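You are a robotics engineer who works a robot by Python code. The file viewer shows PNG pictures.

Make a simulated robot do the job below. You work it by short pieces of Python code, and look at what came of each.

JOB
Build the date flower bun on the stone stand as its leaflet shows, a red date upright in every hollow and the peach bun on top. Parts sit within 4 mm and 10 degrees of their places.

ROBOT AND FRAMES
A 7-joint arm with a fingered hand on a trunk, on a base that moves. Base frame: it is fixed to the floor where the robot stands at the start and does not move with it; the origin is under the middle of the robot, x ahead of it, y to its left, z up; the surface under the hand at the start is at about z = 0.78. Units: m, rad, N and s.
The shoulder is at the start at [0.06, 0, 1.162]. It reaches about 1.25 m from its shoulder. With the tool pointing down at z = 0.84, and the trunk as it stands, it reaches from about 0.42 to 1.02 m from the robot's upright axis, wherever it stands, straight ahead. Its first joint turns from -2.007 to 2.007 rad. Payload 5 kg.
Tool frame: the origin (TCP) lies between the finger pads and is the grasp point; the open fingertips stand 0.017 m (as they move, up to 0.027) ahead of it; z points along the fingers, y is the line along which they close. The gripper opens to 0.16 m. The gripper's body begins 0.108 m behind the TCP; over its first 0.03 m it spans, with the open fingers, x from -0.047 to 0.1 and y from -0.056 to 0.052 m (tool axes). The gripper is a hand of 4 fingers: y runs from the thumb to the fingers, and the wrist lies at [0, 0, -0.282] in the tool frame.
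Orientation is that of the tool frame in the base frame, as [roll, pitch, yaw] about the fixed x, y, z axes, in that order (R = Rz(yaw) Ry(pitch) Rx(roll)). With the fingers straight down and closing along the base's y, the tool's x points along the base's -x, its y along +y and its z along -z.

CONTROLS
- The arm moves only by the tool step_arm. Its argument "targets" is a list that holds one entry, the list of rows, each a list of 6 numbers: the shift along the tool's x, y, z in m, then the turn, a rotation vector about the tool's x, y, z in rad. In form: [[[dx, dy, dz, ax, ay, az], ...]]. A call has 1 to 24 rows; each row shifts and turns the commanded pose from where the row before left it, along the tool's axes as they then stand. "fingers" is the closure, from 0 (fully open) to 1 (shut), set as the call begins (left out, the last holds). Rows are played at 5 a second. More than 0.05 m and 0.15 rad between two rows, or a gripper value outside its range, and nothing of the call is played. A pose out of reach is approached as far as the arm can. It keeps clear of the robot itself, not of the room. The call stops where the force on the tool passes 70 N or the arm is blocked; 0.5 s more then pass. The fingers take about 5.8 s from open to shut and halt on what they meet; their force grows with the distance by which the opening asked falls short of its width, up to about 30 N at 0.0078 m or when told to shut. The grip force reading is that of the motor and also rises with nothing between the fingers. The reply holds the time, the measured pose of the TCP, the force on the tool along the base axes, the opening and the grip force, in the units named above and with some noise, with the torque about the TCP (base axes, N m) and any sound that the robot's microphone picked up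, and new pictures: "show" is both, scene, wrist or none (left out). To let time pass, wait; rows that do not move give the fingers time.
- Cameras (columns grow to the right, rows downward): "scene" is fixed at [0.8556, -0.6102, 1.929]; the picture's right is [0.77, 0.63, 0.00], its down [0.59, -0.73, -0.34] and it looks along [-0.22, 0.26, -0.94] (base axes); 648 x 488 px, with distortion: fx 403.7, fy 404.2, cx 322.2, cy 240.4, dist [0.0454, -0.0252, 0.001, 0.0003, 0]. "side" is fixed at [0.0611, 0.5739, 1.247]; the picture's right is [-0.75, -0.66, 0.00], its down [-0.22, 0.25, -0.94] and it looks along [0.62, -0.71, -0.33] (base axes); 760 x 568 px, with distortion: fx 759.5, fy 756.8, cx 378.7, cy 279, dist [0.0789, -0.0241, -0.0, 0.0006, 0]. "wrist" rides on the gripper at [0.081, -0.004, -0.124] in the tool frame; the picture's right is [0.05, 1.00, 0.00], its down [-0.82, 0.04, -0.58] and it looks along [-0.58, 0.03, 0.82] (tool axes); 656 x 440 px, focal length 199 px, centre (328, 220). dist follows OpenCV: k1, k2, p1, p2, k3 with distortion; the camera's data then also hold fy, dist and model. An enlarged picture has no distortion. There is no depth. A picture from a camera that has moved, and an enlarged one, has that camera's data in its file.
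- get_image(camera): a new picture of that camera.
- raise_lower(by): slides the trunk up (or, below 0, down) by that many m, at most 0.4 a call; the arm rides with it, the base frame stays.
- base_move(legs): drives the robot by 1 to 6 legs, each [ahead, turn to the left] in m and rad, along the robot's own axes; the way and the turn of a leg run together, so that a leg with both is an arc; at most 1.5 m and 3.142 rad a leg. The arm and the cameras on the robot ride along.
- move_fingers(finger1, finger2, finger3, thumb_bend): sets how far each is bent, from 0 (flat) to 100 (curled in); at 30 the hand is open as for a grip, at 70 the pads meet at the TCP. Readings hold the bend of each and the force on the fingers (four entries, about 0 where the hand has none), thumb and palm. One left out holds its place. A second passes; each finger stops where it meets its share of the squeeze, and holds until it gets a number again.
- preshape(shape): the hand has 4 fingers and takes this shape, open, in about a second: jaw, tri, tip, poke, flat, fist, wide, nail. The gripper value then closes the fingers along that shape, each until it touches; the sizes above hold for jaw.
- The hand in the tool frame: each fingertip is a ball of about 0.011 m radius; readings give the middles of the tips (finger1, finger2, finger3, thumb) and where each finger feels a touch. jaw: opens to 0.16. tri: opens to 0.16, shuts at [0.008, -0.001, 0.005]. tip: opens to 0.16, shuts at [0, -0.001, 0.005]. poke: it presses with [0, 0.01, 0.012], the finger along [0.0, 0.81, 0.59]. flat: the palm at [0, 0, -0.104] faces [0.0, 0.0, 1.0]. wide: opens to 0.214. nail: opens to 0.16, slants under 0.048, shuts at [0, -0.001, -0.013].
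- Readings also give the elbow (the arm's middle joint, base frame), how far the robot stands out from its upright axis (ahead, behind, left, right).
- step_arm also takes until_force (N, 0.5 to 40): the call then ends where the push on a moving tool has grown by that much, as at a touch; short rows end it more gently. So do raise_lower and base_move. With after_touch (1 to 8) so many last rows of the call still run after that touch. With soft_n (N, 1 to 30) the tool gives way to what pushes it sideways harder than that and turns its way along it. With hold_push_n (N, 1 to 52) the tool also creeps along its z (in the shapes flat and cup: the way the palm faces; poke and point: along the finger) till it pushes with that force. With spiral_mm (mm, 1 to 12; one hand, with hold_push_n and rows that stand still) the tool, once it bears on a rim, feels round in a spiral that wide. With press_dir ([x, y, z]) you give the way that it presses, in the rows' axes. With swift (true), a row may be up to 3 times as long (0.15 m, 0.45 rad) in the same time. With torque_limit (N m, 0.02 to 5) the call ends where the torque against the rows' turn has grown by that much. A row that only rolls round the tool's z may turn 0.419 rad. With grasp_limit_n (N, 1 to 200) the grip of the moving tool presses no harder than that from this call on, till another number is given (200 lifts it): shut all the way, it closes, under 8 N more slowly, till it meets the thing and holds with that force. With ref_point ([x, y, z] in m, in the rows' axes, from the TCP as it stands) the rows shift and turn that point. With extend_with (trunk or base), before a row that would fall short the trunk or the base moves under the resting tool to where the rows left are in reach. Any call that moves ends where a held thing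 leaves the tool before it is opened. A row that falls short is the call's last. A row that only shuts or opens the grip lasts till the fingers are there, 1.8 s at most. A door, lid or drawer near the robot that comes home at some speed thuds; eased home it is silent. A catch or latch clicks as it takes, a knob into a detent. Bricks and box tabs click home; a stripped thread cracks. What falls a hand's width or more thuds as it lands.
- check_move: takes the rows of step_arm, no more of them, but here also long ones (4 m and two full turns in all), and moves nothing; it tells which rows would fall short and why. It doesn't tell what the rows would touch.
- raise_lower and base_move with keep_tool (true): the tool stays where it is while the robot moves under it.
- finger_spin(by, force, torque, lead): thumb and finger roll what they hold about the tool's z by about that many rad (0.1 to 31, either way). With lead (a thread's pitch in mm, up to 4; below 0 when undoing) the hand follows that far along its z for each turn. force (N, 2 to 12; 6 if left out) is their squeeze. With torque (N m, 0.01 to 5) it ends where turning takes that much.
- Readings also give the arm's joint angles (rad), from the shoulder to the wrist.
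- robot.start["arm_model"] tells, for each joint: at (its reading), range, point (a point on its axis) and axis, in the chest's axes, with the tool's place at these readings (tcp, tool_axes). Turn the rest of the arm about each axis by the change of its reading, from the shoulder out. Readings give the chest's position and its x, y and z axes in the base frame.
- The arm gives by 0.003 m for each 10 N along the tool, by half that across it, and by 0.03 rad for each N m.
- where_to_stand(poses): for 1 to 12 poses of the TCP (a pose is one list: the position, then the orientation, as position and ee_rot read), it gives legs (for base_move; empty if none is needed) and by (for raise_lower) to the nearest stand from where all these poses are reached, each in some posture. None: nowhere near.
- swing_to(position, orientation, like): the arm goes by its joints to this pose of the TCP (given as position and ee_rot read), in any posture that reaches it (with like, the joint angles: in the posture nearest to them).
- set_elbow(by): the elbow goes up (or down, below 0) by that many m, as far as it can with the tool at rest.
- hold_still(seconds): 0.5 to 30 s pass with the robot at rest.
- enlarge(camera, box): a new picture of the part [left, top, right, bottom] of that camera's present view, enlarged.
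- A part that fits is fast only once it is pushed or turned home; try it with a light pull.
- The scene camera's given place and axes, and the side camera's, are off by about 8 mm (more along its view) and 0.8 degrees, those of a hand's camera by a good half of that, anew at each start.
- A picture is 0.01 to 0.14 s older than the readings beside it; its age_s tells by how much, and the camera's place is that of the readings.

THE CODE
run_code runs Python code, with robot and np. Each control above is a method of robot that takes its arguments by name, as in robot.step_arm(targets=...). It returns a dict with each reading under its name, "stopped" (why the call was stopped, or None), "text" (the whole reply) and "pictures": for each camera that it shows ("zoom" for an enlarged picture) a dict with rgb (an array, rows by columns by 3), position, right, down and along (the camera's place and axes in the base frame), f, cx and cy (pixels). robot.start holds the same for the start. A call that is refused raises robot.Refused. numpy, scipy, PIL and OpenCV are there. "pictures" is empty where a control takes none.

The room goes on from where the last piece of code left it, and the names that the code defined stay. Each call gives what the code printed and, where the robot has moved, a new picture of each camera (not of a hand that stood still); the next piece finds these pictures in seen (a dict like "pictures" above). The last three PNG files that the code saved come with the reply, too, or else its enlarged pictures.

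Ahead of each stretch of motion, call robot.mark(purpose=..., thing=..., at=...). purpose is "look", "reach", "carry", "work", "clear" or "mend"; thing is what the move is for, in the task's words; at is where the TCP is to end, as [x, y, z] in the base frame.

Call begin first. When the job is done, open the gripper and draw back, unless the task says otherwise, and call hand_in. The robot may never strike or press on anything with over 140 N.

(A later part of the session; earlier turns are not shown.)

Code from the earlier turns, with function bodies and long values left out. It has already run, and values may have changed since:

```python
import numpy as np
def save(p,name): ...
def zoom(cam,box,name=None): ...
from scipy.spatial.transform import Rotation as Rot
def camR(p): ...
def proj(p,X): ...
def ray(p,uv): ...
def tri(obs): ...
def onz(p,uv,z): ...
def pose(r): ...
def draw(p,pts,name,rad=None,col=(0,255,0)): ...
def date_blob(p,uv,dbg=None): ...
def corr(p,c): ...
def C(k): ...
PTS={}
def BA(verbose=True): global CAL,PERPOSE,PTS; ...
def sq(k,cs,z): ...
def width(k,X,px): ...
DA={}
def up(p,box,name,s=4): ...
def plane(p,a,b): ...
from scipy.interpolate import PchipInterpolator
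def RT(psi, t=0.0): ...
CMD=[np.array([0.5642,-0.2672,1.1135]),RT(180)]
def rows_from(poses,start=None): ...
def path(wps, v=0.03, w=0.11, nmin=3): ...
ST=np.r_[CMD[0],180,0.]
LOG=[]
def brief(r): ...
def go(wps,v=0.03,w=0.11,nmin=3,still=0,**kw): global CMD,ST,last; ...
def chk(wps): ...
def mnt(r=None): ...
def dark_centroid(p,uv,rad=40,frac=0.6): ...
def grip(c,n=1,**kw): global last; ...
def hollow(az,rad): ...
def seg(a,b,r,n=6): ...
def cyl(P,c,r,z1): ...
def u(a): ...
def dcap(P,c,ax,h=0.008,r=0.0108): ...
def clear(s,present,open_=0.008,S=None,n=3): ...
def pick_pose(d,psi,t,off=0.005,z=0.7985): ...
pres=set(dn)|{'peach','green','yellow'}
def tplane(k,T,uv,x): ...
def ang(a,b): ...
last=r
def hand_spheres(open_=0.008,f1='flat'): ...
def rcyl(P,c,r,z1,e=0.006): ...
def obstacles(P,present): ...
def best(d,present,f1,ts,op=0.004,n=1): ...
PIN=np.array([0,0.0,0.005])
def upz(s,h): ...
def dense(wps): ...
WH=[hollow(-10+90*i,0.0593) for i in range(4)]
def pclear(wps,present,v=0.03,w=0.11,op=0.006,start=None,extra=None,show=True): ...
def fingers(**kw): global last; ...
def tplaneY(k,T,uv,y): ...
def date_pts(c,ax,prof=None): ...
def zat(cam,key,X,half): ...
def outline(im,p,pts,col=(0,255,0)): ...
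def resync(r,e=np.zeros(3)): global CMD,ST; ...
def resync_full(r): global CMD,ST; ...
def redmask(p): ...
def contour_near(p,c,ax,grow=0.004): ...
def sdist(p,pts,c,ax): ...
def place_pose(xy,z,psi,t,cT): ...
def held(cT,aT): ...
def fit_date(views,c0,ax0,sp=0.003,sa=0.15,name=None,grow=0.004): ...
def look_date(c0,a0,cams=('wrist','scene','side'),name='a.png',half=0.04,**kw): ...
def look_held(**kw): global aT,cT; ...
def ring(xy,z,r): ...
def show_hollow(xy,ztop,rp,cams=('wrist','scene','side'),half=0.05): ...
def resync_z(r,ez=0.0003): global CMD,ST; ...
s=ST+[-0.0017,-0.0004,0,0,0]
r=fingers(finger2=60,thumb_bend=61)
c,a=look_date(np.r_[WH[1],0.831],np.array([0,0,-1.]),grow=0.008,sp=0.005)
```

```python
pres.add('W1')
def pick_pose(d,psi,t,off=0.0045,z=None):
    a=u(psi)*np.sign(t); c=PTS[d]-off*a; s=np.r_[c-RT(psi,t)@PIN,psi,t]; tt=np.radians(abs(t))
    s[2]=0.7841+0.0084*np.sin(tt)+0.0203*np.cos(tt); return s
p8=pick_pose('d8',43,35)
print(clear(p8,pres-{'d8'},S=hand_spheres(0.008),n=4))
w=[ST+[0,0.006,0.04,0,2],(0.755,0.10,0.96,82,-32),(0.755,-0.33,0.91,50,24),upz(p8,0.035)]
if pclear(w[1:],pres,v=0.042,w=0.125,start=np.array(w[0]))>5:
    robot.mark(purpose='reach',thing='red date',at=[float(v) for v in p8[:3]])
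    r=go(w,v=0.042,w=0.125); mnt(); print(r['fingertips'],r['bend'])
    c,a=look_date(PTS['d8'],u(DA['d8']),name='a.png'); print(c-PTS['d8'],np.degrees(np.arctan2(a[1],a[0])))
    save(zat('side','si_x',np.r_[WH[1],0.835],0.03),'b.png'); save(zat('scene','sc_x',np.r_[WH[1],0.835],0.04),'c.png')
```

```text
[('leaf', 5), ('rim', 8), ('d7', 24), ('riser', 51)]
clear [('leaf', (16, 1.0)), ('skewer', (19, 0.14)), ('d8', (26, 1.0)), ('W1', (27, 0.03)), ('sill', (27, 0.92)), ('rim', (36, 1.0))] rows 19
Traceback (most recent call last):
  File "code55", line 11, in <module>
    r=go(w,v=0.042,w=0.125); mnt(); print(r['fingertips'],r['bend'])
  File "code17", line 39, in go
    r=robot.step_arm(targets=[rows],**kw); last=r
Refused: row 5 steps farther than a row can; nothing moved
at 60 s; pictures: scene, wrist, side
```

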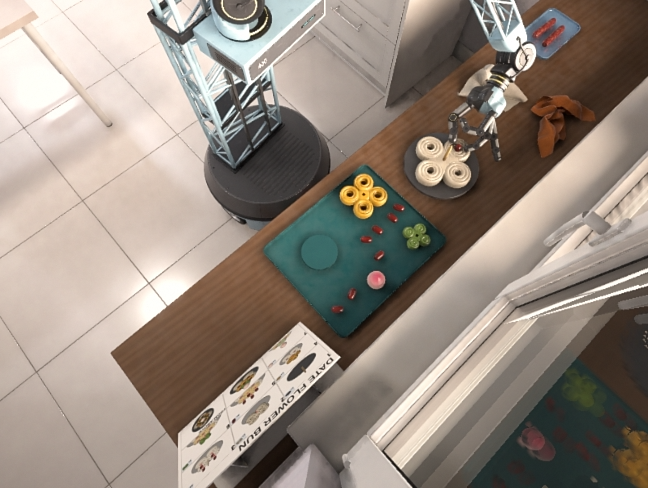

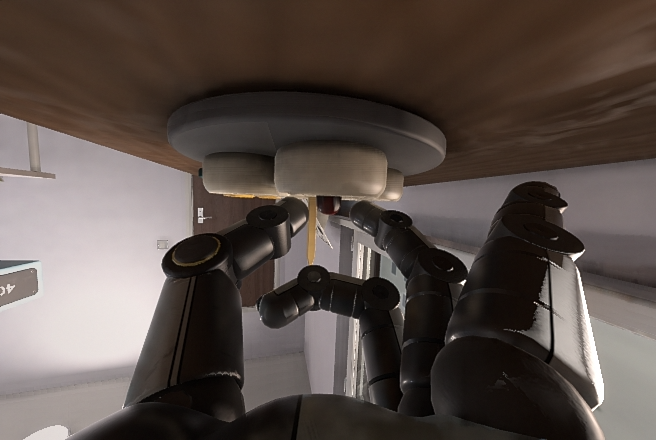

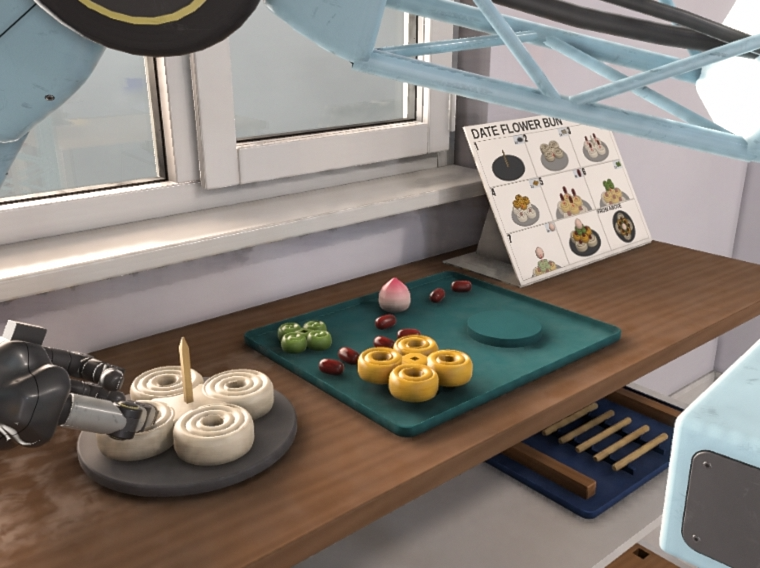

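```python
def path(wps,v=0.03,w=0.11,nmin=3):
    W=np.array(wps,float)
    L=lambda A:np.maximum(np.maximum(np.linalg.norm(np.diff(A[:,:3],axis=0),axis=1)/v,np.radians(np.linalg.norm(np.diff(A[:,3:],axis=0),axis=1))/w),1e-6)
    s=np.r_[0,np.cumsum(L(W))]; f=PchipInterpolator(s,W)
    ss=np.linspace(0,s[-1],400); al=np.r_[0,np.cumsum(L(f(ss)))]
    n=max(nmin,int(np.ceil(al[-1]+2)))
    k=np.arange(n)+.5; vel=np.minimum(1,np.minimum(k,n-k)/2.0); uu=np.cumsum(vel)/vel.sum()*al[-1]
    return f(np.interp(uu,al,ss))
def go(wps,v=0.03,w=0.11,nmin=3,still=0,**kw):
    global ST,CMD,last
    S=path([ST]+list(wps),v,w,nmin); S=np.r_[S,np.repeat(S[-1:],still,0)]
    for ch in np.array_split(S,int(np.ceil(len(S)/24))):
        poses=[(s[:3].copy(),RT(s[3],s[4])) for s in ch]
        r=robot.step_arm(targets=[rows_from(poses)],**kw); last=r
        ST=ch[-1].copy(); CMD=list(poses[-1]); LOG.append((ST.copy(),r['position'],r['ee_rot'],r['stopped'])); brief(r)
        if 'sound' in r['text'] or 'short' in r['text']: print(r['text'][-300:])
        if r['stopped']: break
    return r
pclear(w,pres,v=0.044,w=0.13)
r=go(w,v=0.044,w=0.13); mnt(); print(r['fingertips'],r['bend'])
c,a=look_date(PTS['d8'],u(DA['d8']),name='a.png'); print(c-PTS['d8'],np.degrees(np.arctan2(a[1],a[0])))
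save(zat('side','si_x',np.r_[WH[1],0.835],0.03),'b.png'); save(zat('scene','sc_x',np.r_[WH[1],0.835],0.04),'c.png')
```

```text
clear [('W1', (3, 0.03)), ('W', (4, 0.03)), ('leaf', (16, 1.0)), ('d8', (26, 1.0)), ('skewer', (27, 0.18)), ('sill', (27, 0.92))] rows 20
stop None t 64.0 pos [0.7614, -0.4397, 0.8418] err [ 1.  -0.5  1.3] rerr [0.13 0.11 0.26]
  F [0.2, 0.2, 0.2] T [0.03, -0.01, 0.04] gap 0.1432 grip 0.0 ff [0.1, 0.0, 0.1, 0.0, 0.0, 0.1] q [0.834, 1.047, 0.127, 1.339, 0.686, 0.859, -0.438]
[[0.0299, 0.1251, -0.0148], [-0.0004, 0.0309, 0.0069], [-0.0293, -0.0253, -0.0537], [0.0, -0.0301, 0.0038]] [2.0, 60.0, 100.0, 61.0]
view offsets [ 0.7  0.5  0.2 -0.8 -0.2 -0. ]
[ 0.0001 -0.0005 -0.0006] 40.42536754223724
at 64 s; pictures: scene, wrist, side, a.png, b.png, c.png
```

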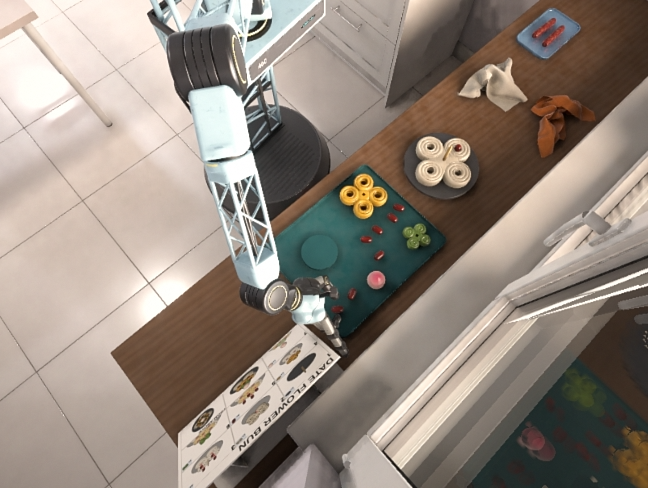

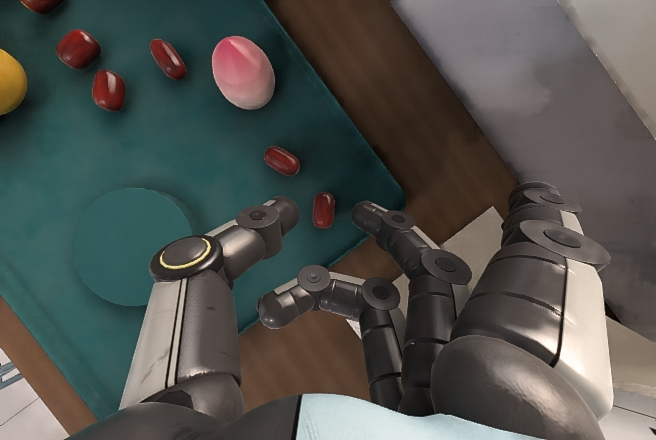

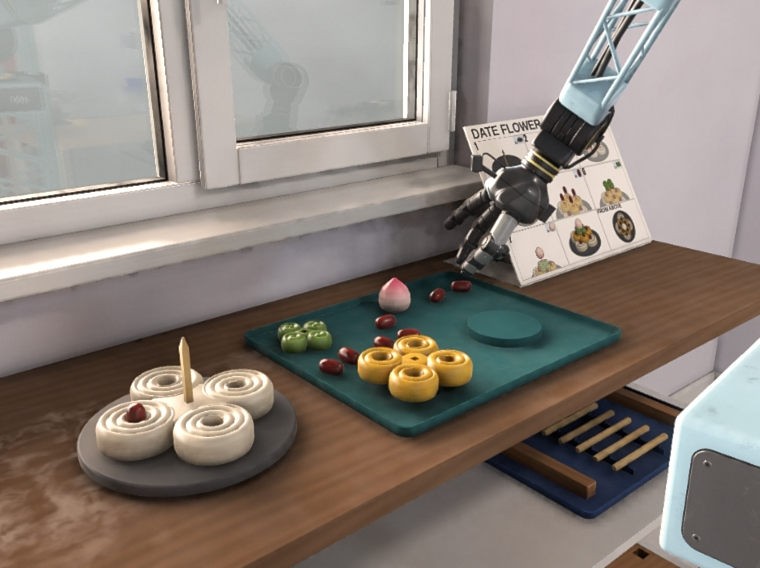

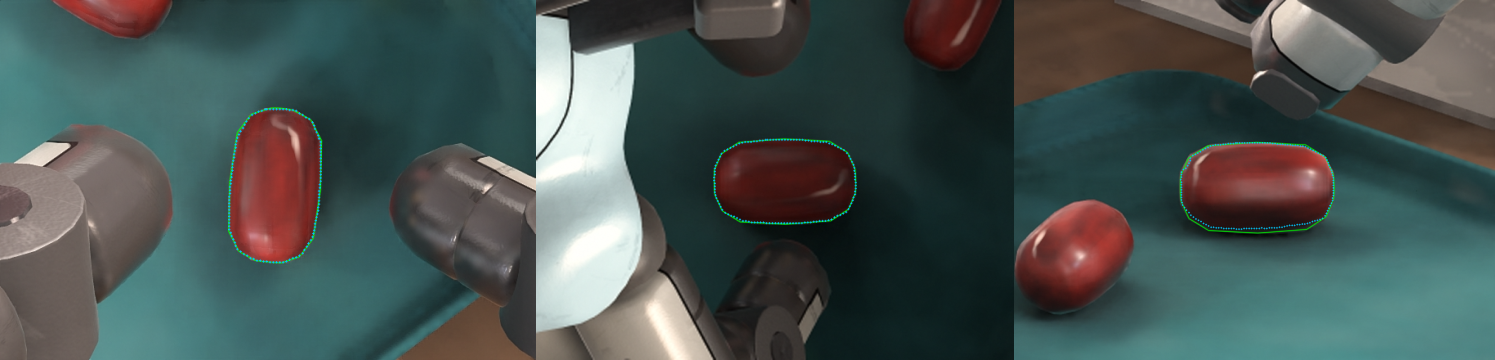

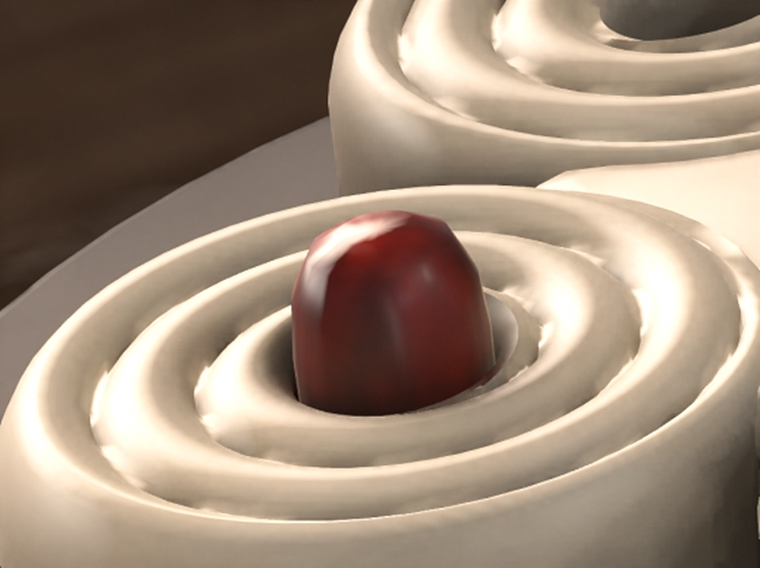

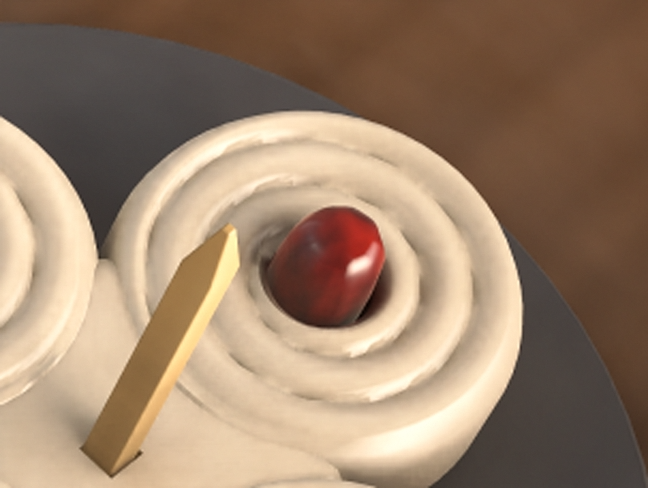

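```python
_hs=hand_spheres
def hand_spheres(open_=0.008,f1='flat'): return np.r_[_hs(open_,f1),np.array(seg((-0.056,0,-0.133),(-0.056,0,-0.15),0.014,2))]
PROF=np.array([(-0.017,0.003),(-0.0153,0.0067),(-0.011,0.0093),(0,0.0099),(0.011,0.0093),(0.0153,0.0067),(0.017,0.003)])
_cn=contour_near; ZCUT=[None]
def contour_near(p,c,ax,grow=0.004):
    pts=_cn(p,c,ax,grow)
    if ZCUT[0] is not None and len(pts):
        a,b=proj(p,[np.r_[c[:2],ZCUT[0]],np.r_[c[:2],ZCUT[0]+0.01]]); pts=pts[(pts-a)@(b-a)>0]
    return pts
def seated(xy,ztop,cams=('scene','side'),name='b.png'):
    ZCUT[0]=ztop-0.001
    try: c,a=look_date(np.r_[xy,ztop-0.005],np.array([0,0,-1.]),cams=cams,name=name,half=0.03,grow=0.008,sp=0.003)
    finally: ZCUT[0]=None
    print('seated',c,'off',np.round((c[:2]-xy)*1000,1),'top',c-0.017*a,'tilt',round(np.degrees(np.arccos(-a[2])),1)); return c,a
seated(WH[1],0.831)
for psi in (38,41,44):
    for t in (30,32,35): print(psi,t,clear(pick_pose('d8',psi,t),pres-{'d8'},S=hand_spheres(0.009),n=3))
cT0=np.array([0.0005,0.004,0.0148])
for t in (-55,-58,-60):
    print(t,[(psi,)+tuple(clear(place_pose(WH[0],0.838,psi,t,cT0),pres,S=hand_spheres(0.008),n=3)) for psi in (50,60,70,150,160)])
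```

```text
view offsets [ 0.1 -0.   0.1  0.1]
seated [0.7406 0.2024 0.8258] off [-0.4  0.6] top [0.7418 0.2019 0.8428] tilt 4.4
38 30 [('rim', 7), ('leaf', 13), ('d7', 21)]
38 32 [('rim', 6), ('leaf', 12), ('d7', 21)]
38 35 [('rim', 6), ('leaf', 10), ('d7', 21)]
41 30 [('rim', 8), ('leaf', 11), ('d7', 23)]
41 32 [('rim', 7), ('leaf', 10), ('d7', 23)]
41 35 [('rim', 7), ('leaf', 8), ('d7', 23)]
44 30 [('rim', 8), ('leaf', 8), ('d7', 24)]
44 32 [('leaf', 6), ('rim', 8), ('d7', 24)]
44 35 [('leaf', 4), ('rim', 8), ('d7', 24)]
-55 [(50, ('W', 1), ('W1', 1), ('skewer', 24)), (60, ('W1', -3), ('W', 1), ('skewer', 18)), (70, ('W1', -1), ('W', 1), ('skewer', 12)), (150, ('W', 1), ('skewer', 4), ('W1', 15)), (160, ('W', 1), ('W1', 10), ('skewer', 11))]
-58 [(50, ('W', 1), ('W1', 1), ('sill', 22)), (60, ('W1', -4), ('W', 1), ('skewer', 18)), (70, ('W1', -3), ('W', 1), ('skewer', 12)), (150, ('W', 1), ('skewer', 2), ('W1', 14)), (160, ('W', -6), ('W1', 8), ('skewer', 9))]
-60 [(50, ('W', 0), ('W1', 1), ('sill', 14)), (60, ('W1', -5), ('W', 0), ('skewer', 18)), (70, ('W1', -4), ('W', 0), ('skewer', 12)), (150, ('W', 0), ('skewer', 0), ('W1', 13)), (160, ('W', -9), ('skewer', 7), ('W1', 8))]
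at 64 s; pictures: b.png
```

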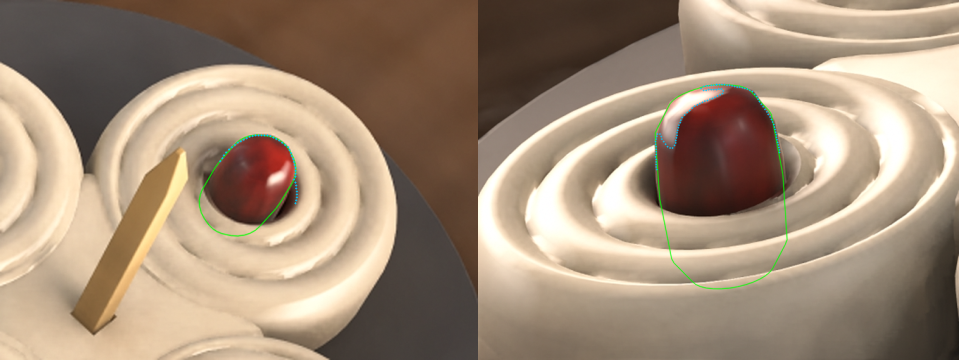

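```python
_obs3=obstacles
YTOP=0.862
def obstacles(P,present):
    D=_obs3(P,present)
    for i in range(4):
        if 'W%d'%i in present: D['W%d'%i]=rcyl(P,hollow(-10+90*i,0.059),0.011,0.8435)
        if 'Y%d'%i in present: D['Y%d'%i]=rcyl(P,hollow(35+90*i,0.0425),0.011,YTOP+0.0135)
    if 'Y' in present: D['Y']=np.min([rcyl(P,hollow(35+90*i,0.0425),0.0305,YTOP) for i in range(4)],0)
    return D
def err(): return np.array(last['position'])-CMD[0]
def pinch():
    r=fingers(finger2=70,thumb_bend=70); print('  touch',r.get('touch')); return r
p8=pick_pose('d8',40.5,35); p8[:2]+=[-0.0008,0.0]; p8[2]-=0.0003
r=go([upz(p8,0.010),p8],v=0.006,until_force=3); print(r.get('touch'))
if r['stopped']: resync_z(r)
else: pinch()
P,R=pose(last); cT=R.T@(PTS['d8']-P); aT=R.T@u(40.5); c,a=look_held()
```

```text
stop None t 66.1 pos [0.7575, -0.4397, 0.8063] err [-1.9 -0.8  1.1] rerr [0.1  0.07 0.09]
  F [0.2, 0.5, 0.2] T [-0.02, 0.0, -0.04] gap 0.1432 grip 0.1 ff [0.1, 0.0, 0.0, 0.0, 0.0, 0.1] q [0.845, 1.087, 0.14, 1.353, 0.714, 0.792, -0.454]
None
stop None t 67.4 pos [0.7575, -0.4393, 0.8068] err [-1.9 -0.4  1.6] rerr [0.24 0.05 0.1 ]
  F [-1.5, 1.6, 2.7] T [0.1, 0.08, 0.0] gap 0.1377 grip 1.7 ff [0.0, 0.0, 0.0, 0.0, 2.9, 0.0] q [0.845, 1.086, 0.14, 1.353, 0.714, 0.796, -0.45]
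  tips [[0.0299, 0.1251, -0.0148], [0.0007, 0.0252, 0.0083], [-0.0293, -0.0253, -0.0537], [0.0007, -0.0244, 0.0074]] [2.0, 62.0, 100.0, 67.0]
  touch [None, None, None, [-0.0079, -0.0275, 0.022]]
view offsets [ 0.7 -0.4 -0.1 -0.6  0.4 -0.1]
date [ 0.7663 -0.4344  0.7961] [ 0.7539  0.6563 -0.0307] in tool [0.002  0.002  0.0144] [ 0.7998 -0.0075  0.6002] lower end [ 0.7769 -0.4252  0.7957]
at 67 s; pictures: scene, wrist, side, a.png
```

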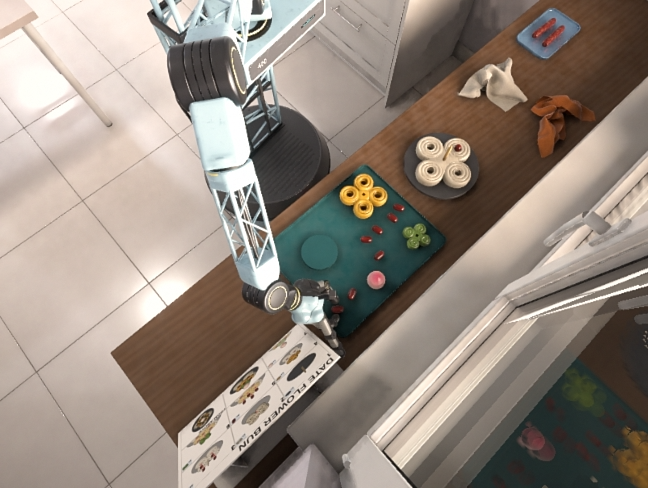

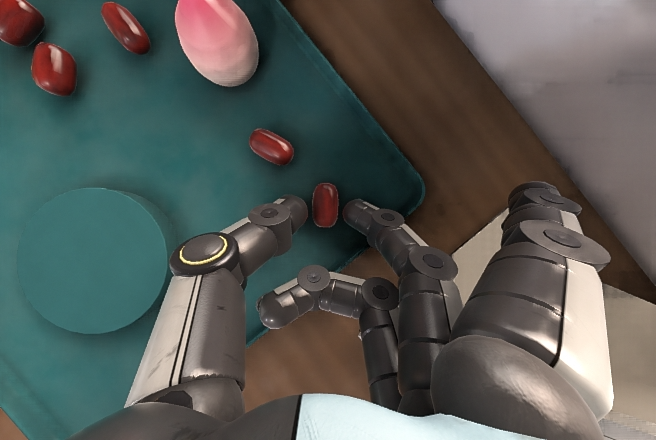

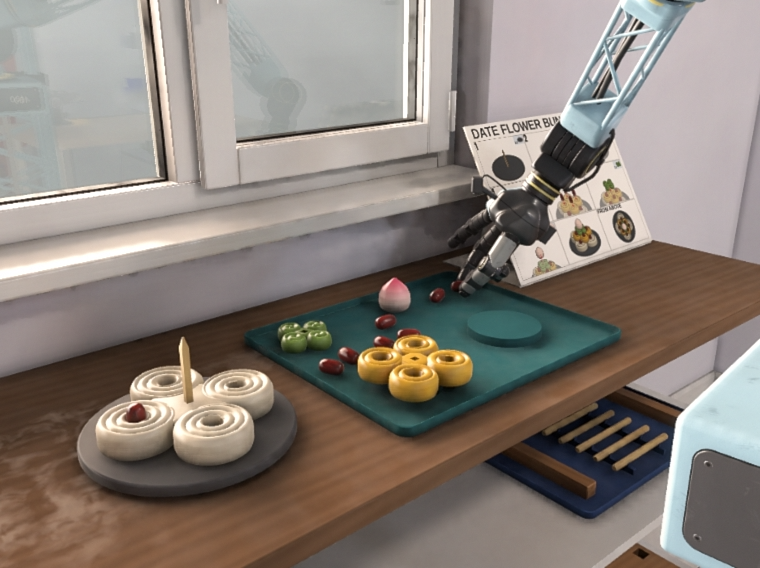

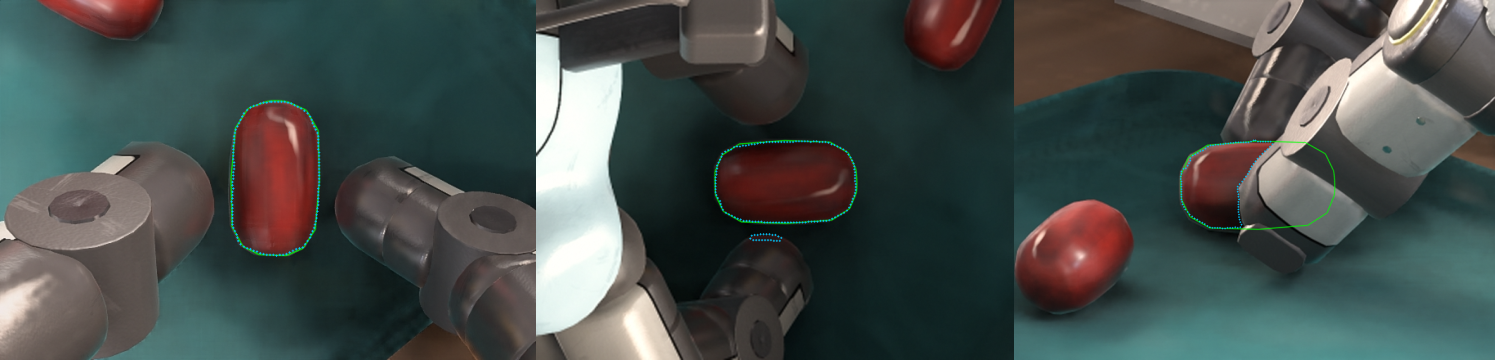

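```python
pinch(); c,a=look_held()
```

```text
stop None t 68.4 pos [0.7583, -0.4395, 0.8061] err [-1.1 -0.6  0.9] rerr [0.02 0.09 0.12]
  F [0.1, 1.7, 1.8] T [0.04, -0.05, -0.01] gap 0.128 grip 6.1 ff [0.0, 7.1, 0.0, 0.1, 5.0, 0.0] q [0.845, 1.086, 0.141, 1.353, 0.714, 0.791, -0.454]
  tips [[0.0299, 0.1251, -0.0148], [0.0007, 0.0226, 0.009], [-0.0293, -0.0253, -0.0537], [-0.0004, -0.0147, 0.0049]] [2.0, 63.0, 100.0, 69.0]
  touch [None, [-0.004, 0.0162, 0.0127], None, [-0.0016, -0.005, 0.0088]]
view offsets [ 0.5 -0.2  0.  -0.5  0.3 -0.4]
date [ 0.7679 -0.4376  0.7962] [0.6749 0.7369 0.0387] in tool [0.0013 0.0048 0.013 ] [ 0.8352 -0.1201  0.5367] lower end [ 0.7774 -0.4273  0.7967]
at 68 s; pictures: scene, wrist, side, a.png
```

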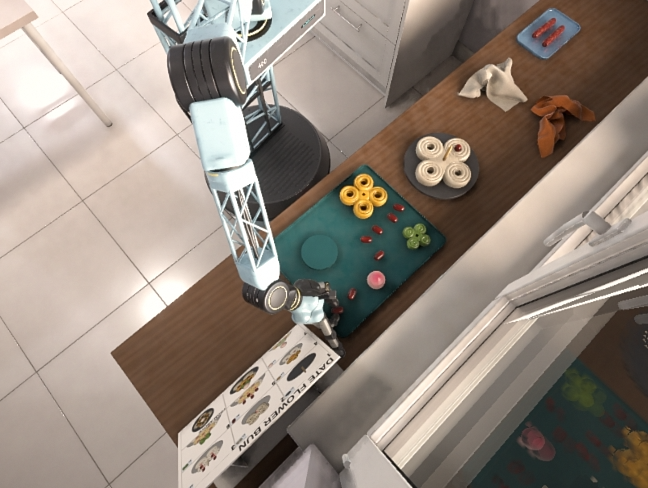

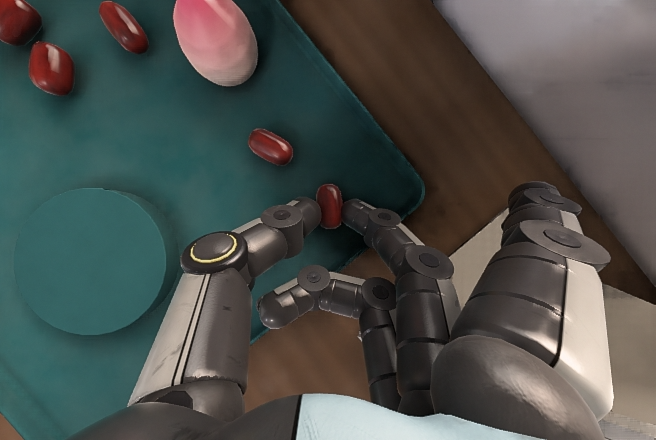

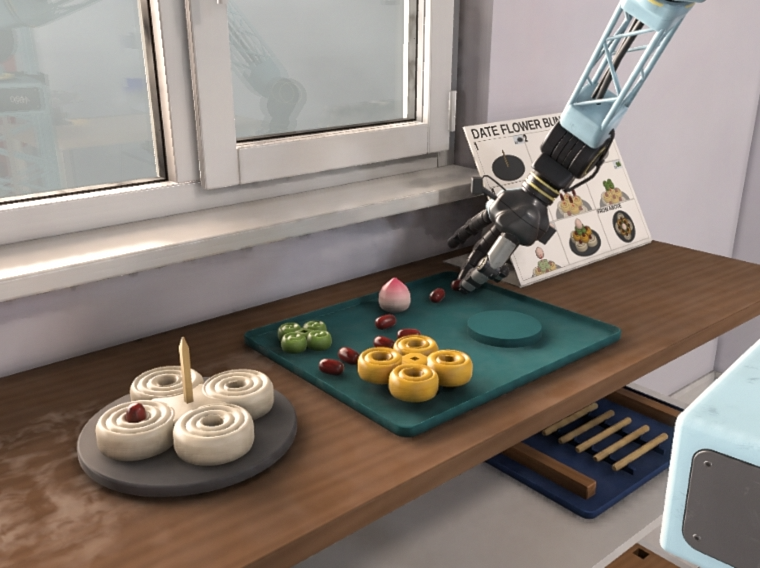

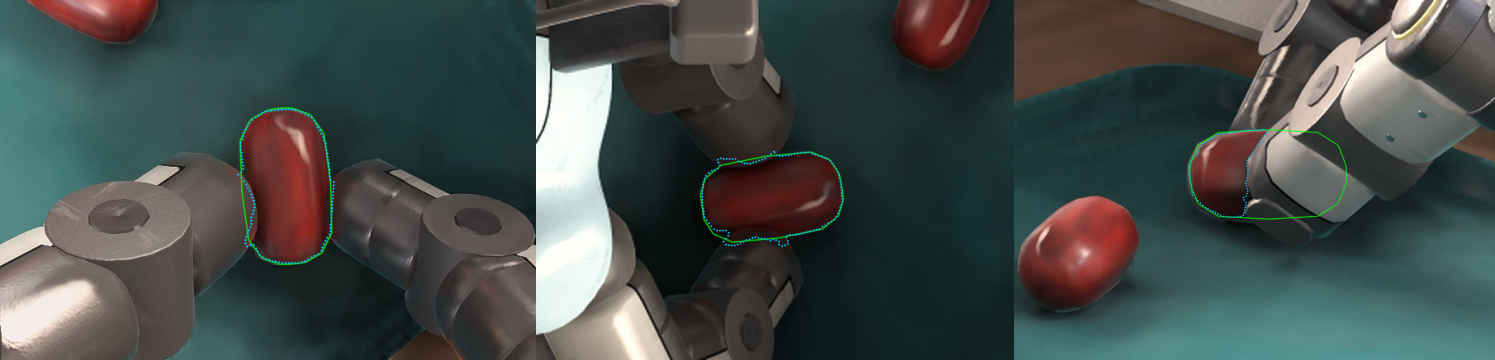

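```python
def RT(psi,t=0.,rho=0.):
    return (Rot.from_euler('z',psi,degrees=True)*Rot.from_euler('x',rho,degrees=True)*Rot.from_euler('y',-t,degrees=True)).as_matrix()@np.diag([1.,-1,-1])
def six(s): s=np.array(s,float); return s if len(s)==6 else np.r_[s,0.]
ST=six(ST); _path=path
def path(wps,v=0.03,w=0.11,nmin=3): return _path([six(s) for s in wps],v,w,nmin)
def clear(s,present,open_=0.008,S=None,n=3):
    S=hand_spheres(open_) if S is None else S; P=np.array(s[:3])+S[:,:3]@RT(*s[3:]).T
    D={k:round(1000*float((v-S[:,3]).min())) for k,v in obstacles(P,present).items()}
    return sorted(D.items(),key=lambda kv:kv[1])[:n]
def go(wps,v=0.03,w=0.11,nmin=3,still=0,**kw):
    global ST,CMD,last
    S=path([ST]+list(wps),v,w,nmin); S=np.r_[S,np.repeat(S[-1:],still,0)]
    for ch in np.array_split(S,int(np.ceil(len(S)/24))):
        poses=[(s[:3].copy(),RT(*s[3:])) for s in ch]
        r=robot.step_arm(targets=[rows_from(poses)],**kw); last=r
        ST=ch[-1].copy(); CMD=list(poses[-1]); LOG.append((ST.copy(),r['position'],r['ee_rot'],r['stopped'])); brief(r)
        if 'sound' in r['text'] or 'short' in r['text']: print(r['text'][-300:])
        if r['stopped']: break
    return r
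def chk(wps):
    r=robot.check_move(targets=[rows_from([(np.array(s[:3]),RT(*s[3:])) for s in wps])]); print(r['text'].split('fingertips')[0]); return r
def place_pose(xy,z,psi,t,cT,rho=0.): return np.r_[np.r_[xy,z]-RT(psi,t,rho)@cT,psi,t,rho]
def low(): return cT+0.012*aT
print(RT(62,-56,4)@aT,RT(62,-56,-4)@aT)
pres.discard('d8')
h=place_pose(WH[0],0.846,62,-56,low(),-4)
w=[ST+[0,0.002,0.022,0,0,0],(0.755,-0.33,0.905,44,22,0),(0.785,0.02,0.935,57,-35,-3),upz(h,0.03)+[0,-0.008,0,0,2,0],h]
print(clear(upz(h,-0.02),pres,S=hand_spheres(0.008),n=5))
pclear(w,pres,extra=held(cT,aT),op=0,v=0.04,w=0.12)
chk(path([ST]+w,0.04,0.12)[-24:]);
```

```text
[-0.1566  0.1082 -0.9817] [-0.0343  0.0432 -0.9985]
[('W', -2), ('W1', 0), ('skewer', 15), ('stand', 32), ('sill', 74)]
clear [('leaf', (10, 0.03)), ('skewer', (10, 0.89)), ('W', (10, 1.0)), ('rim', (14, 0.03)), ('W1', (21, 1.0)), ('d7', (25, 0.03))] rows 19
every row is in reach
at 68 s; pictures: scene, wrist, side
```

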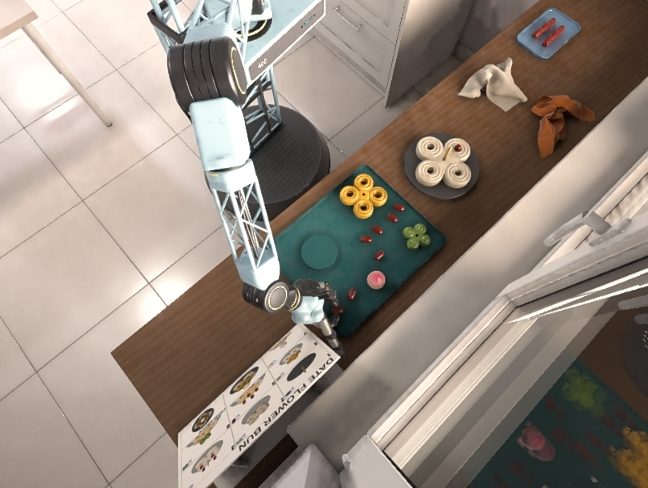

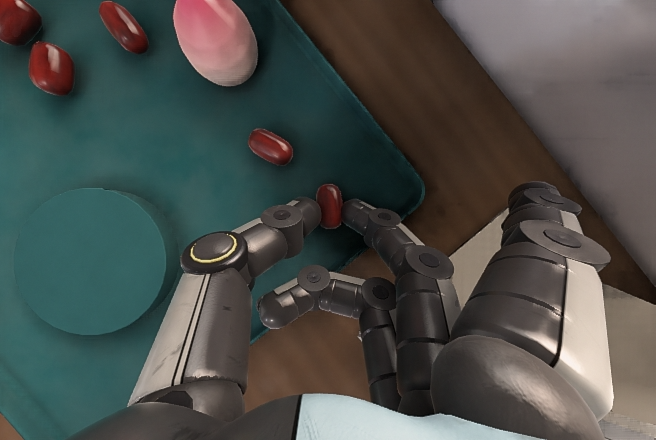

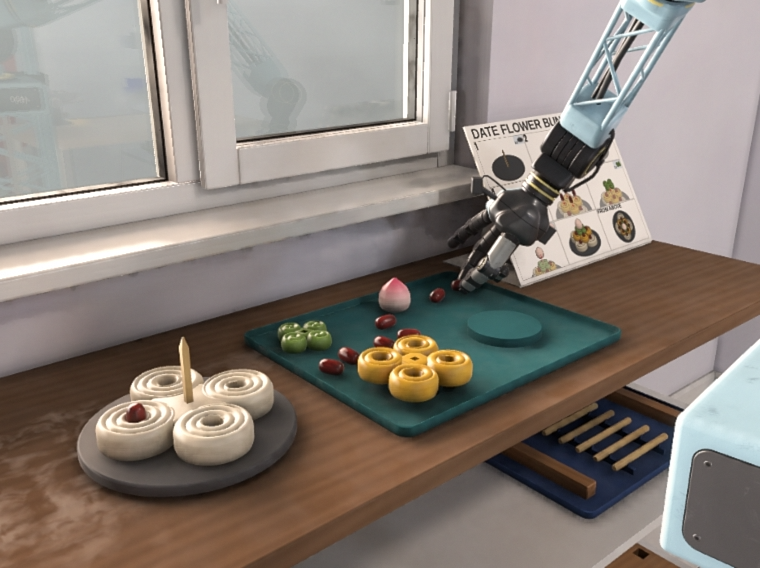

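```python
for psi in (46,50,54,58): print(psi,clear(place_pose(WH[0],0.826,psi,-56,low(),-3),pres,S=hand_spheres(0.008),n=5))
h=place_pose(WH[0],0.845,50,-56,low(),-3)
w=[ST+[0,0.002,0.022,0,0,0],(0.755,-0.33,0.905,42,22,0),(0.79,0.02,0.925,48,-35,-2),upz(h,0.028)+[0.004,-0.008,0,0,2,0],h]
m=pclear(w,pres,extra=held(cT,aT),op=0,v=0.038,w=0.11)
rr=chk(path([ST]+w,0.04,0.12)[-24:])
if m>=8 and 'every row is in reach' in rr['text']:
    robot.mark(purpose='carry',thing='red date',at=[float(v) for v in upz(h,-0.019)[:3]])
    r=go(w,v=0.038,w=0.11); print(r['fingertips'],r['bend'],r.get('touch'),r['elbow'])
    c,a=look_held(); print(WH[0])
```

```text
46 [('W', -1), ('W1', 5), ('skewer', 24), ('sill', 27), ('stand', 33)]
50 [('W', -1), ('W1', 3), ('skewer', 22), ('stand', 33), ('sill', 36)]
54 [('W', -1), ('W1', 2), ('skewer', 20), ('stand', 33), ('sill', 47)]
58 [('W', -1), ('W1', 1), ('skewer', 17), ('stand', 33), ('sill', 60)]
clear [('W', (9, 1.0)), ('leaf', (10, 0.03)), ('rim', (14, 0.03)), ('skewer', (20, 0.89)), ('W1', (22, 1.0)), ('d7', (25, 0.03))] rows 20
every row is in reach

stop None t 72.9 pos [0.7928, 0.1449, 0.8666] err [0.8 1.5 1.5] rerr [ 0.07 -0.21 -0.21]
  F [0.6, 0.6, -0.3] T [-0.02, 0.01, 0.0] gap 0.1268 grip 4.6 ff [0.1, 4.6, 0.0, 0.0, 4.1, 0.0] q [-0.483, 1.47, -0.468, 0.576, -0.091, 1.937, 0.956]
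[[0.0299, 0.1251, -0.0148], [0.0005, 0.0238, 0.0086], [-0.0293, -0.0253, -0.0537], [-0.0001, -0.0131, 0.0042]] [2.0, 62.0, 100.0, 70.0] [None, [-0.0018, 0.0164, 0.0104], None, [-0.0013, -0.0044, 0.0105]] [0.512, 0.2141, 1.1754]
view offsets [-0.  -0.2  0.5 -0.2  0.4  0. ]
date [0.7885 0.1319 0.8576] [-0.0333  0.0794 -0.9963] in tool [0.0006 0.0046 0.0157] [ 0.8415 -0.1307  0.5243] lower end [0.7881 0.133  0.8436]
[0.7891 0.1331]
at 73 s; pictures: scene, wrist, side, a.png
```

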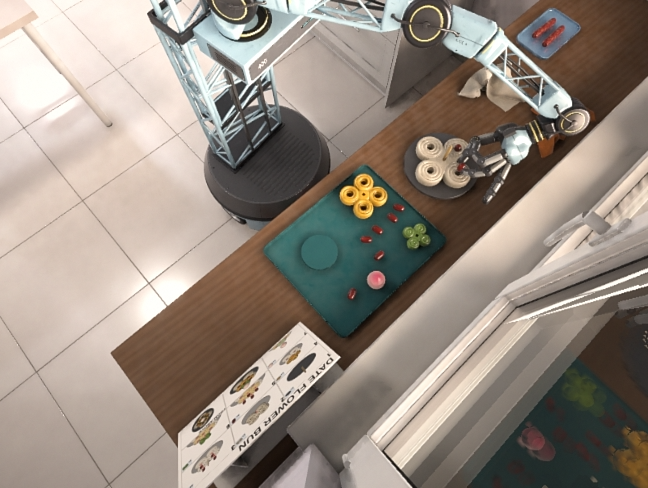

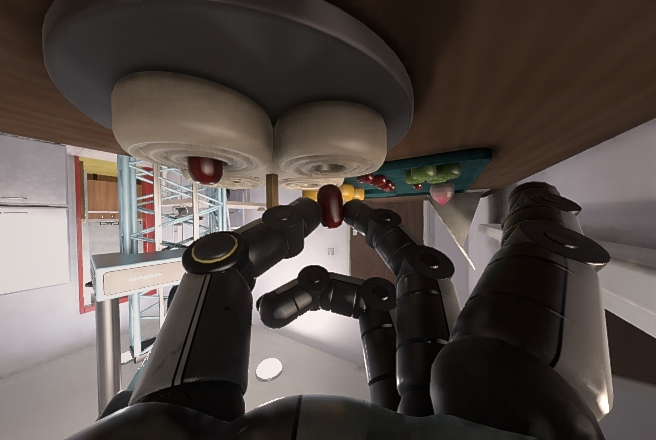

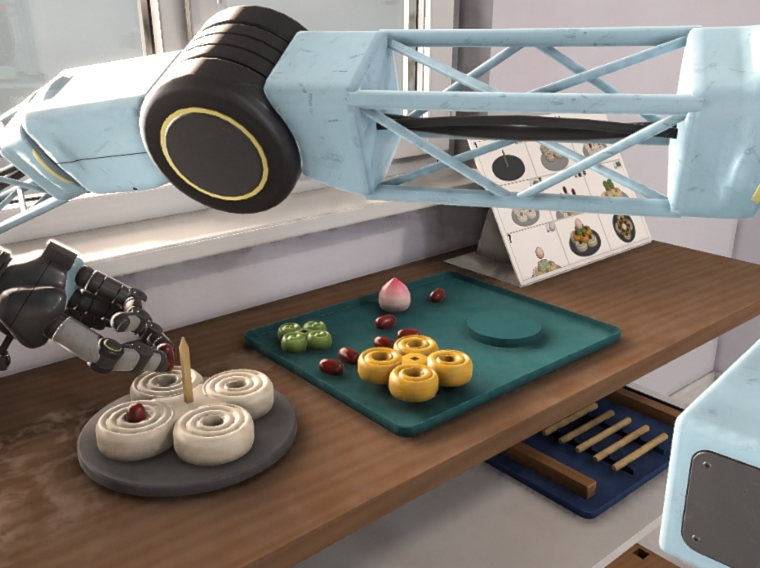

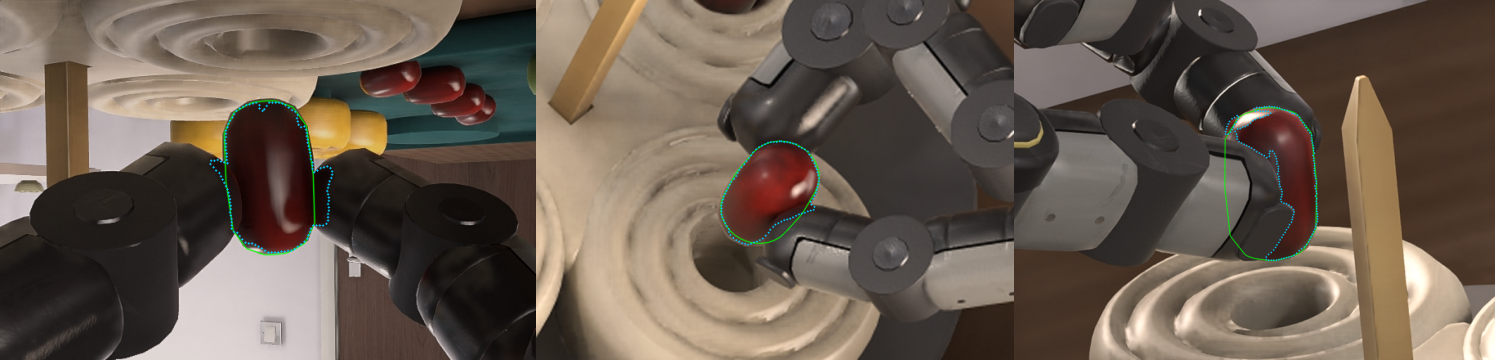

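```python
s=ST+[0.0012,-0.0003,0,0,0,0]
r=go([upz(s,-0.008),upz(s,-0.0195)],v=0.004,until_force=2.5); print(r['fingertips'],r['bend'],r.get('touch'))
if r['stopped']: resync_z(r,0.001)
c,a=look_held()
```

```text
stop None t 74.6 pos [0.7941, 0.1444, 0.8475] err [0.9 1.3 1.9] rerr [ 0.19 -0.24 -0.19]
  F [-0.7, 0.6, 0.0] T [0.02, -0.03, 0.02] gap 0.1268 grip 4.0 ff [0.1, 4.4, 0.1, 0.1, 4.5, 0.1] q [-0.469, 1.51, -0.464, 0.531, -0.087, 1.943, 0.963]
[[0.0299, 0.1251, -0.0148], [0.0005, 0.0238, 0.0086], [-0.0293, -0.0253, -0.0537], [-0.0001, -0.0131, 0.0042]] [2.0, 62.0, 100.0, 70.0] [None, [-0.0028, 0.0163, 0.0104], None, [-0.002, -0.004, 0.0093]]
view offsets [ 0.5 -0.3  0.2 -0.5  0.3  0.1]
date [0.7904 0.1303 0.8381] [-0.0316  0.0992 -0.9946] in tool [0.0006 0.0057 0.0163] [ 0.8477 -0.1412  0.5113] lower end [0.7899 0.1317 0.8242]
at 75 s; pictures: scene, wrist, side, a.png
```

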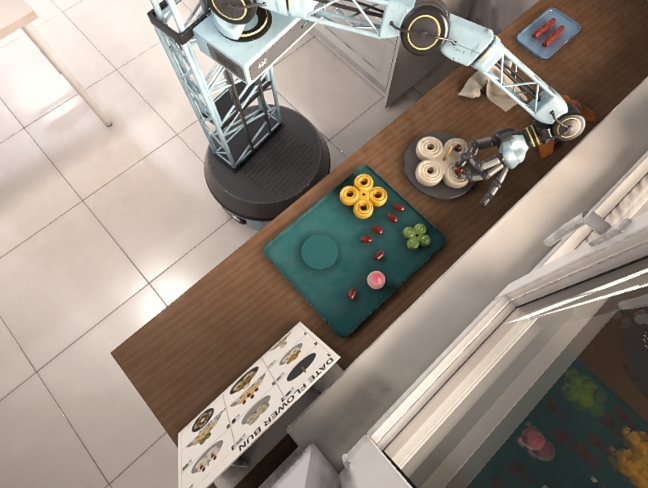

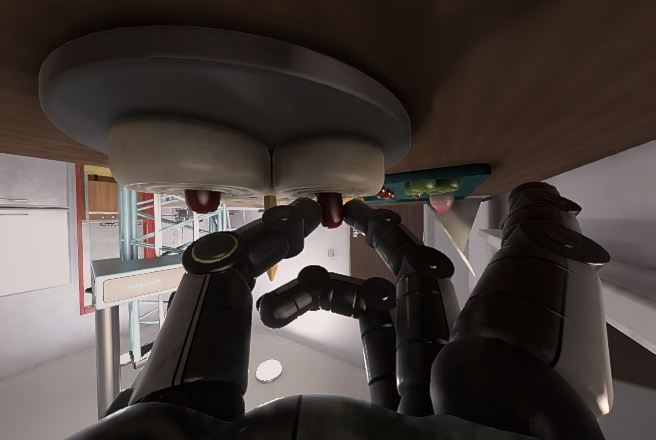

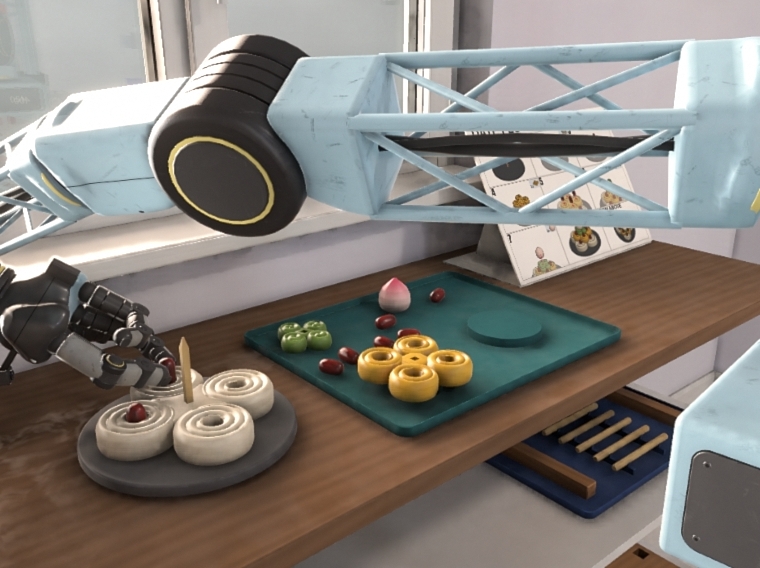

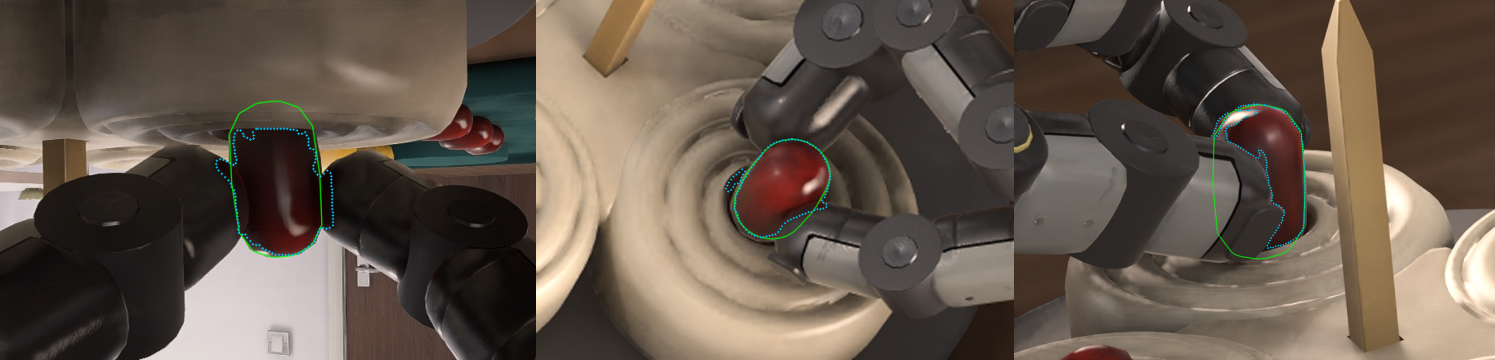

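```python
robot.mark(purpose='clear',thing='red date',at=[float(ST[0]),float(ST[1]),0.89])
r=fingers(finger2=61,thumb_bend=64.5); print(r.get('touch'))
seated(WH[0],0.831,cams=('wrist','scene','side'),name='a.png')
pres.add('W0')
PIN=np.array([0,0.0025,0.005])
for psi in (98,101,104):
    for t in (22,25,27,29): print(psi,t,clear(pick_pose('d7',psi,t),pres-{'d7'},S=hand_spheres(0.007),n=3))
for psi in (-80,-75,-70):
    for t in (22,25,28): print(psi,t,clear(pick_pose('d7',psi,t),pres-{'d7'},S=hand_spheres(0.007),n=3))
for psi in (34,39,44):
    for t in (35,40,45): print('d4',psi,t,clear(pick_pose('d4',psi,t),pres-{'d4'},S=hand_spheres(0.002),n=3))
for psi in (255,258,261):
    for t in (30,35,40): print('d5',psi,t,clear(pick_pose('d5',psi,t),pres-{'d5'},S=hand_spheres(0.006),n=3))
```

```text
stop None t 75.8 pos [0.7942, 0.1444, 0.8477] err [1.  1.3 2.1] rerr [ 0.19 -0.24 -0.19]
  F [0.2, 0.2, 0.4] T [0.04, 0.0, 0.01] gap 0.1373 grip 0.1 ff [0.1, 0.0, 0.0, 0.0, 0.0, 0.1] q [-0.469, 1.508, -0.464, 0.532, -0.087, 1.943, 0.963]
  tips [[0.0299, 0.1251, -0.0148], [-0.0006, 0.0297, 0.0081], [-0.0293, -0.0253, -0.0537], [0.0009, -0.024, 0.0031]] [2.0, 60.0, 100.0, 64.0]
None
view offsets [ 0.5 -0.3  0.1 -0.5  0.1 -0. ]
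seated [0.7903 0.1312 0.8257] off [ 1.2 -1.9] top [0.7901 0.1313 0.8427] tilt 0.7
98 22 [('rim', 22), ('leaf', 27), ('peach', 39)]
98 25 [('leaf', 15), ('rim', 22), ('peach', 39)]
98 27 [('leaf', 7), ('rim', 22), ('peach', 39)]
98 29 [('leaf', 0), ('rim', 21), ('peach', 39)]
101 22 [('rim', 22), ('leaf', 24), ('peach', 38)]
101 25 [('leaf', 11), ('rim', 22), ('peach', 38)]
101 27 [('leaf', 3), ('rim', 22), ('peach', 38)]
101 29 [('leaf', -5), ('rim', 21), ('peach', 37)]
104 22 [('leaf', 21), ('rim', 23), ('peach', 36)]
104 25 [('leaf', 8), ('rim', 22), ('peach', 36)]
104 27 [('leaf', -1), ('rim', 22), ('peach', 36)]
104 29 [('leaf', -10), ('rim', 21), ('peach', 36)]
-80 22 [('peach', 0), ('rim', 20), ('riser', 29)]
-80 25 [('peach', -3), ('rim', 20), ('riser', 29)]
-80 28 [('peach', -5), ('rim', 20), ('riser', 29)]
-75 22 [('peach', 2), ('rim', 22), ('riser', 36)]
-75 25 [('peach', -1), ('rim', 22), ('riser', 36)]
-75 28 [('peach', -3), ('rim', 22), ('riser', 35)]
-70 22 [('peach', 4), ('rim', 24), ('riser', 44)]
-70 25 [('peach', 2), ('rim', 24), ('riser', 44)]
-70 28 [('peach', 0), ('rim', 24), ('riser', 43)]
d4 34 35 [('yellow', -5), ('peach', 2), ('d3', 9)]
d4 34 40 [('yellow', -5), ('peach', 5), ('d3', 9)]
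d4 34 45 [('yellow', -5), ('peach', 8), ('d3', 9)]
d4 39 35 [('peach', -6), ('yellow', -2), ('d3', 11)]
d4 39 40 [('peach', -3), ('yellow', -2), ('d3', 11)]
d4 39 45 [('peach', -1), ('yellow', -1), ('d3', 11)]
d4 44 35 [('peach', -11), ('yellow', 2), ('d3', 14)]
d4 44 40 [('peach', -9), ('yellow', 2), ('d3', 14)]
d4 44 45 [('peach', -7), ('yellow', 3), ('d3', 14)]
d5 255 30 [('d4', 4), ('d3', 21), ('yellow', 23)]
d5 255 35 [('d4', 3), ('d3', 19), ('yellow', 20)]
d5 255 40 [('d4', 3), ('d3', 17), ('yellow', 18)]
d5 258 30 [('d4', 3), ('d3', 22), ('peach', 28)]
d5 258 35 [('d4', 2), ('d3', 19), ('green', 23)]
d5 258 40 [('d4', 1), ('d3', 15), ('green', 18)]
d5 261 30 [('d4', 2), ('d3', 20), ('green', 28)]
d5 261 35 [('d4', 1), ('d3', 16), ('green', 23)]
d5 261 40 [('d4', 0), ('d3', 13), ('green', 18)]
at 76 s; pictures: scene, wrist, side, a.png
```

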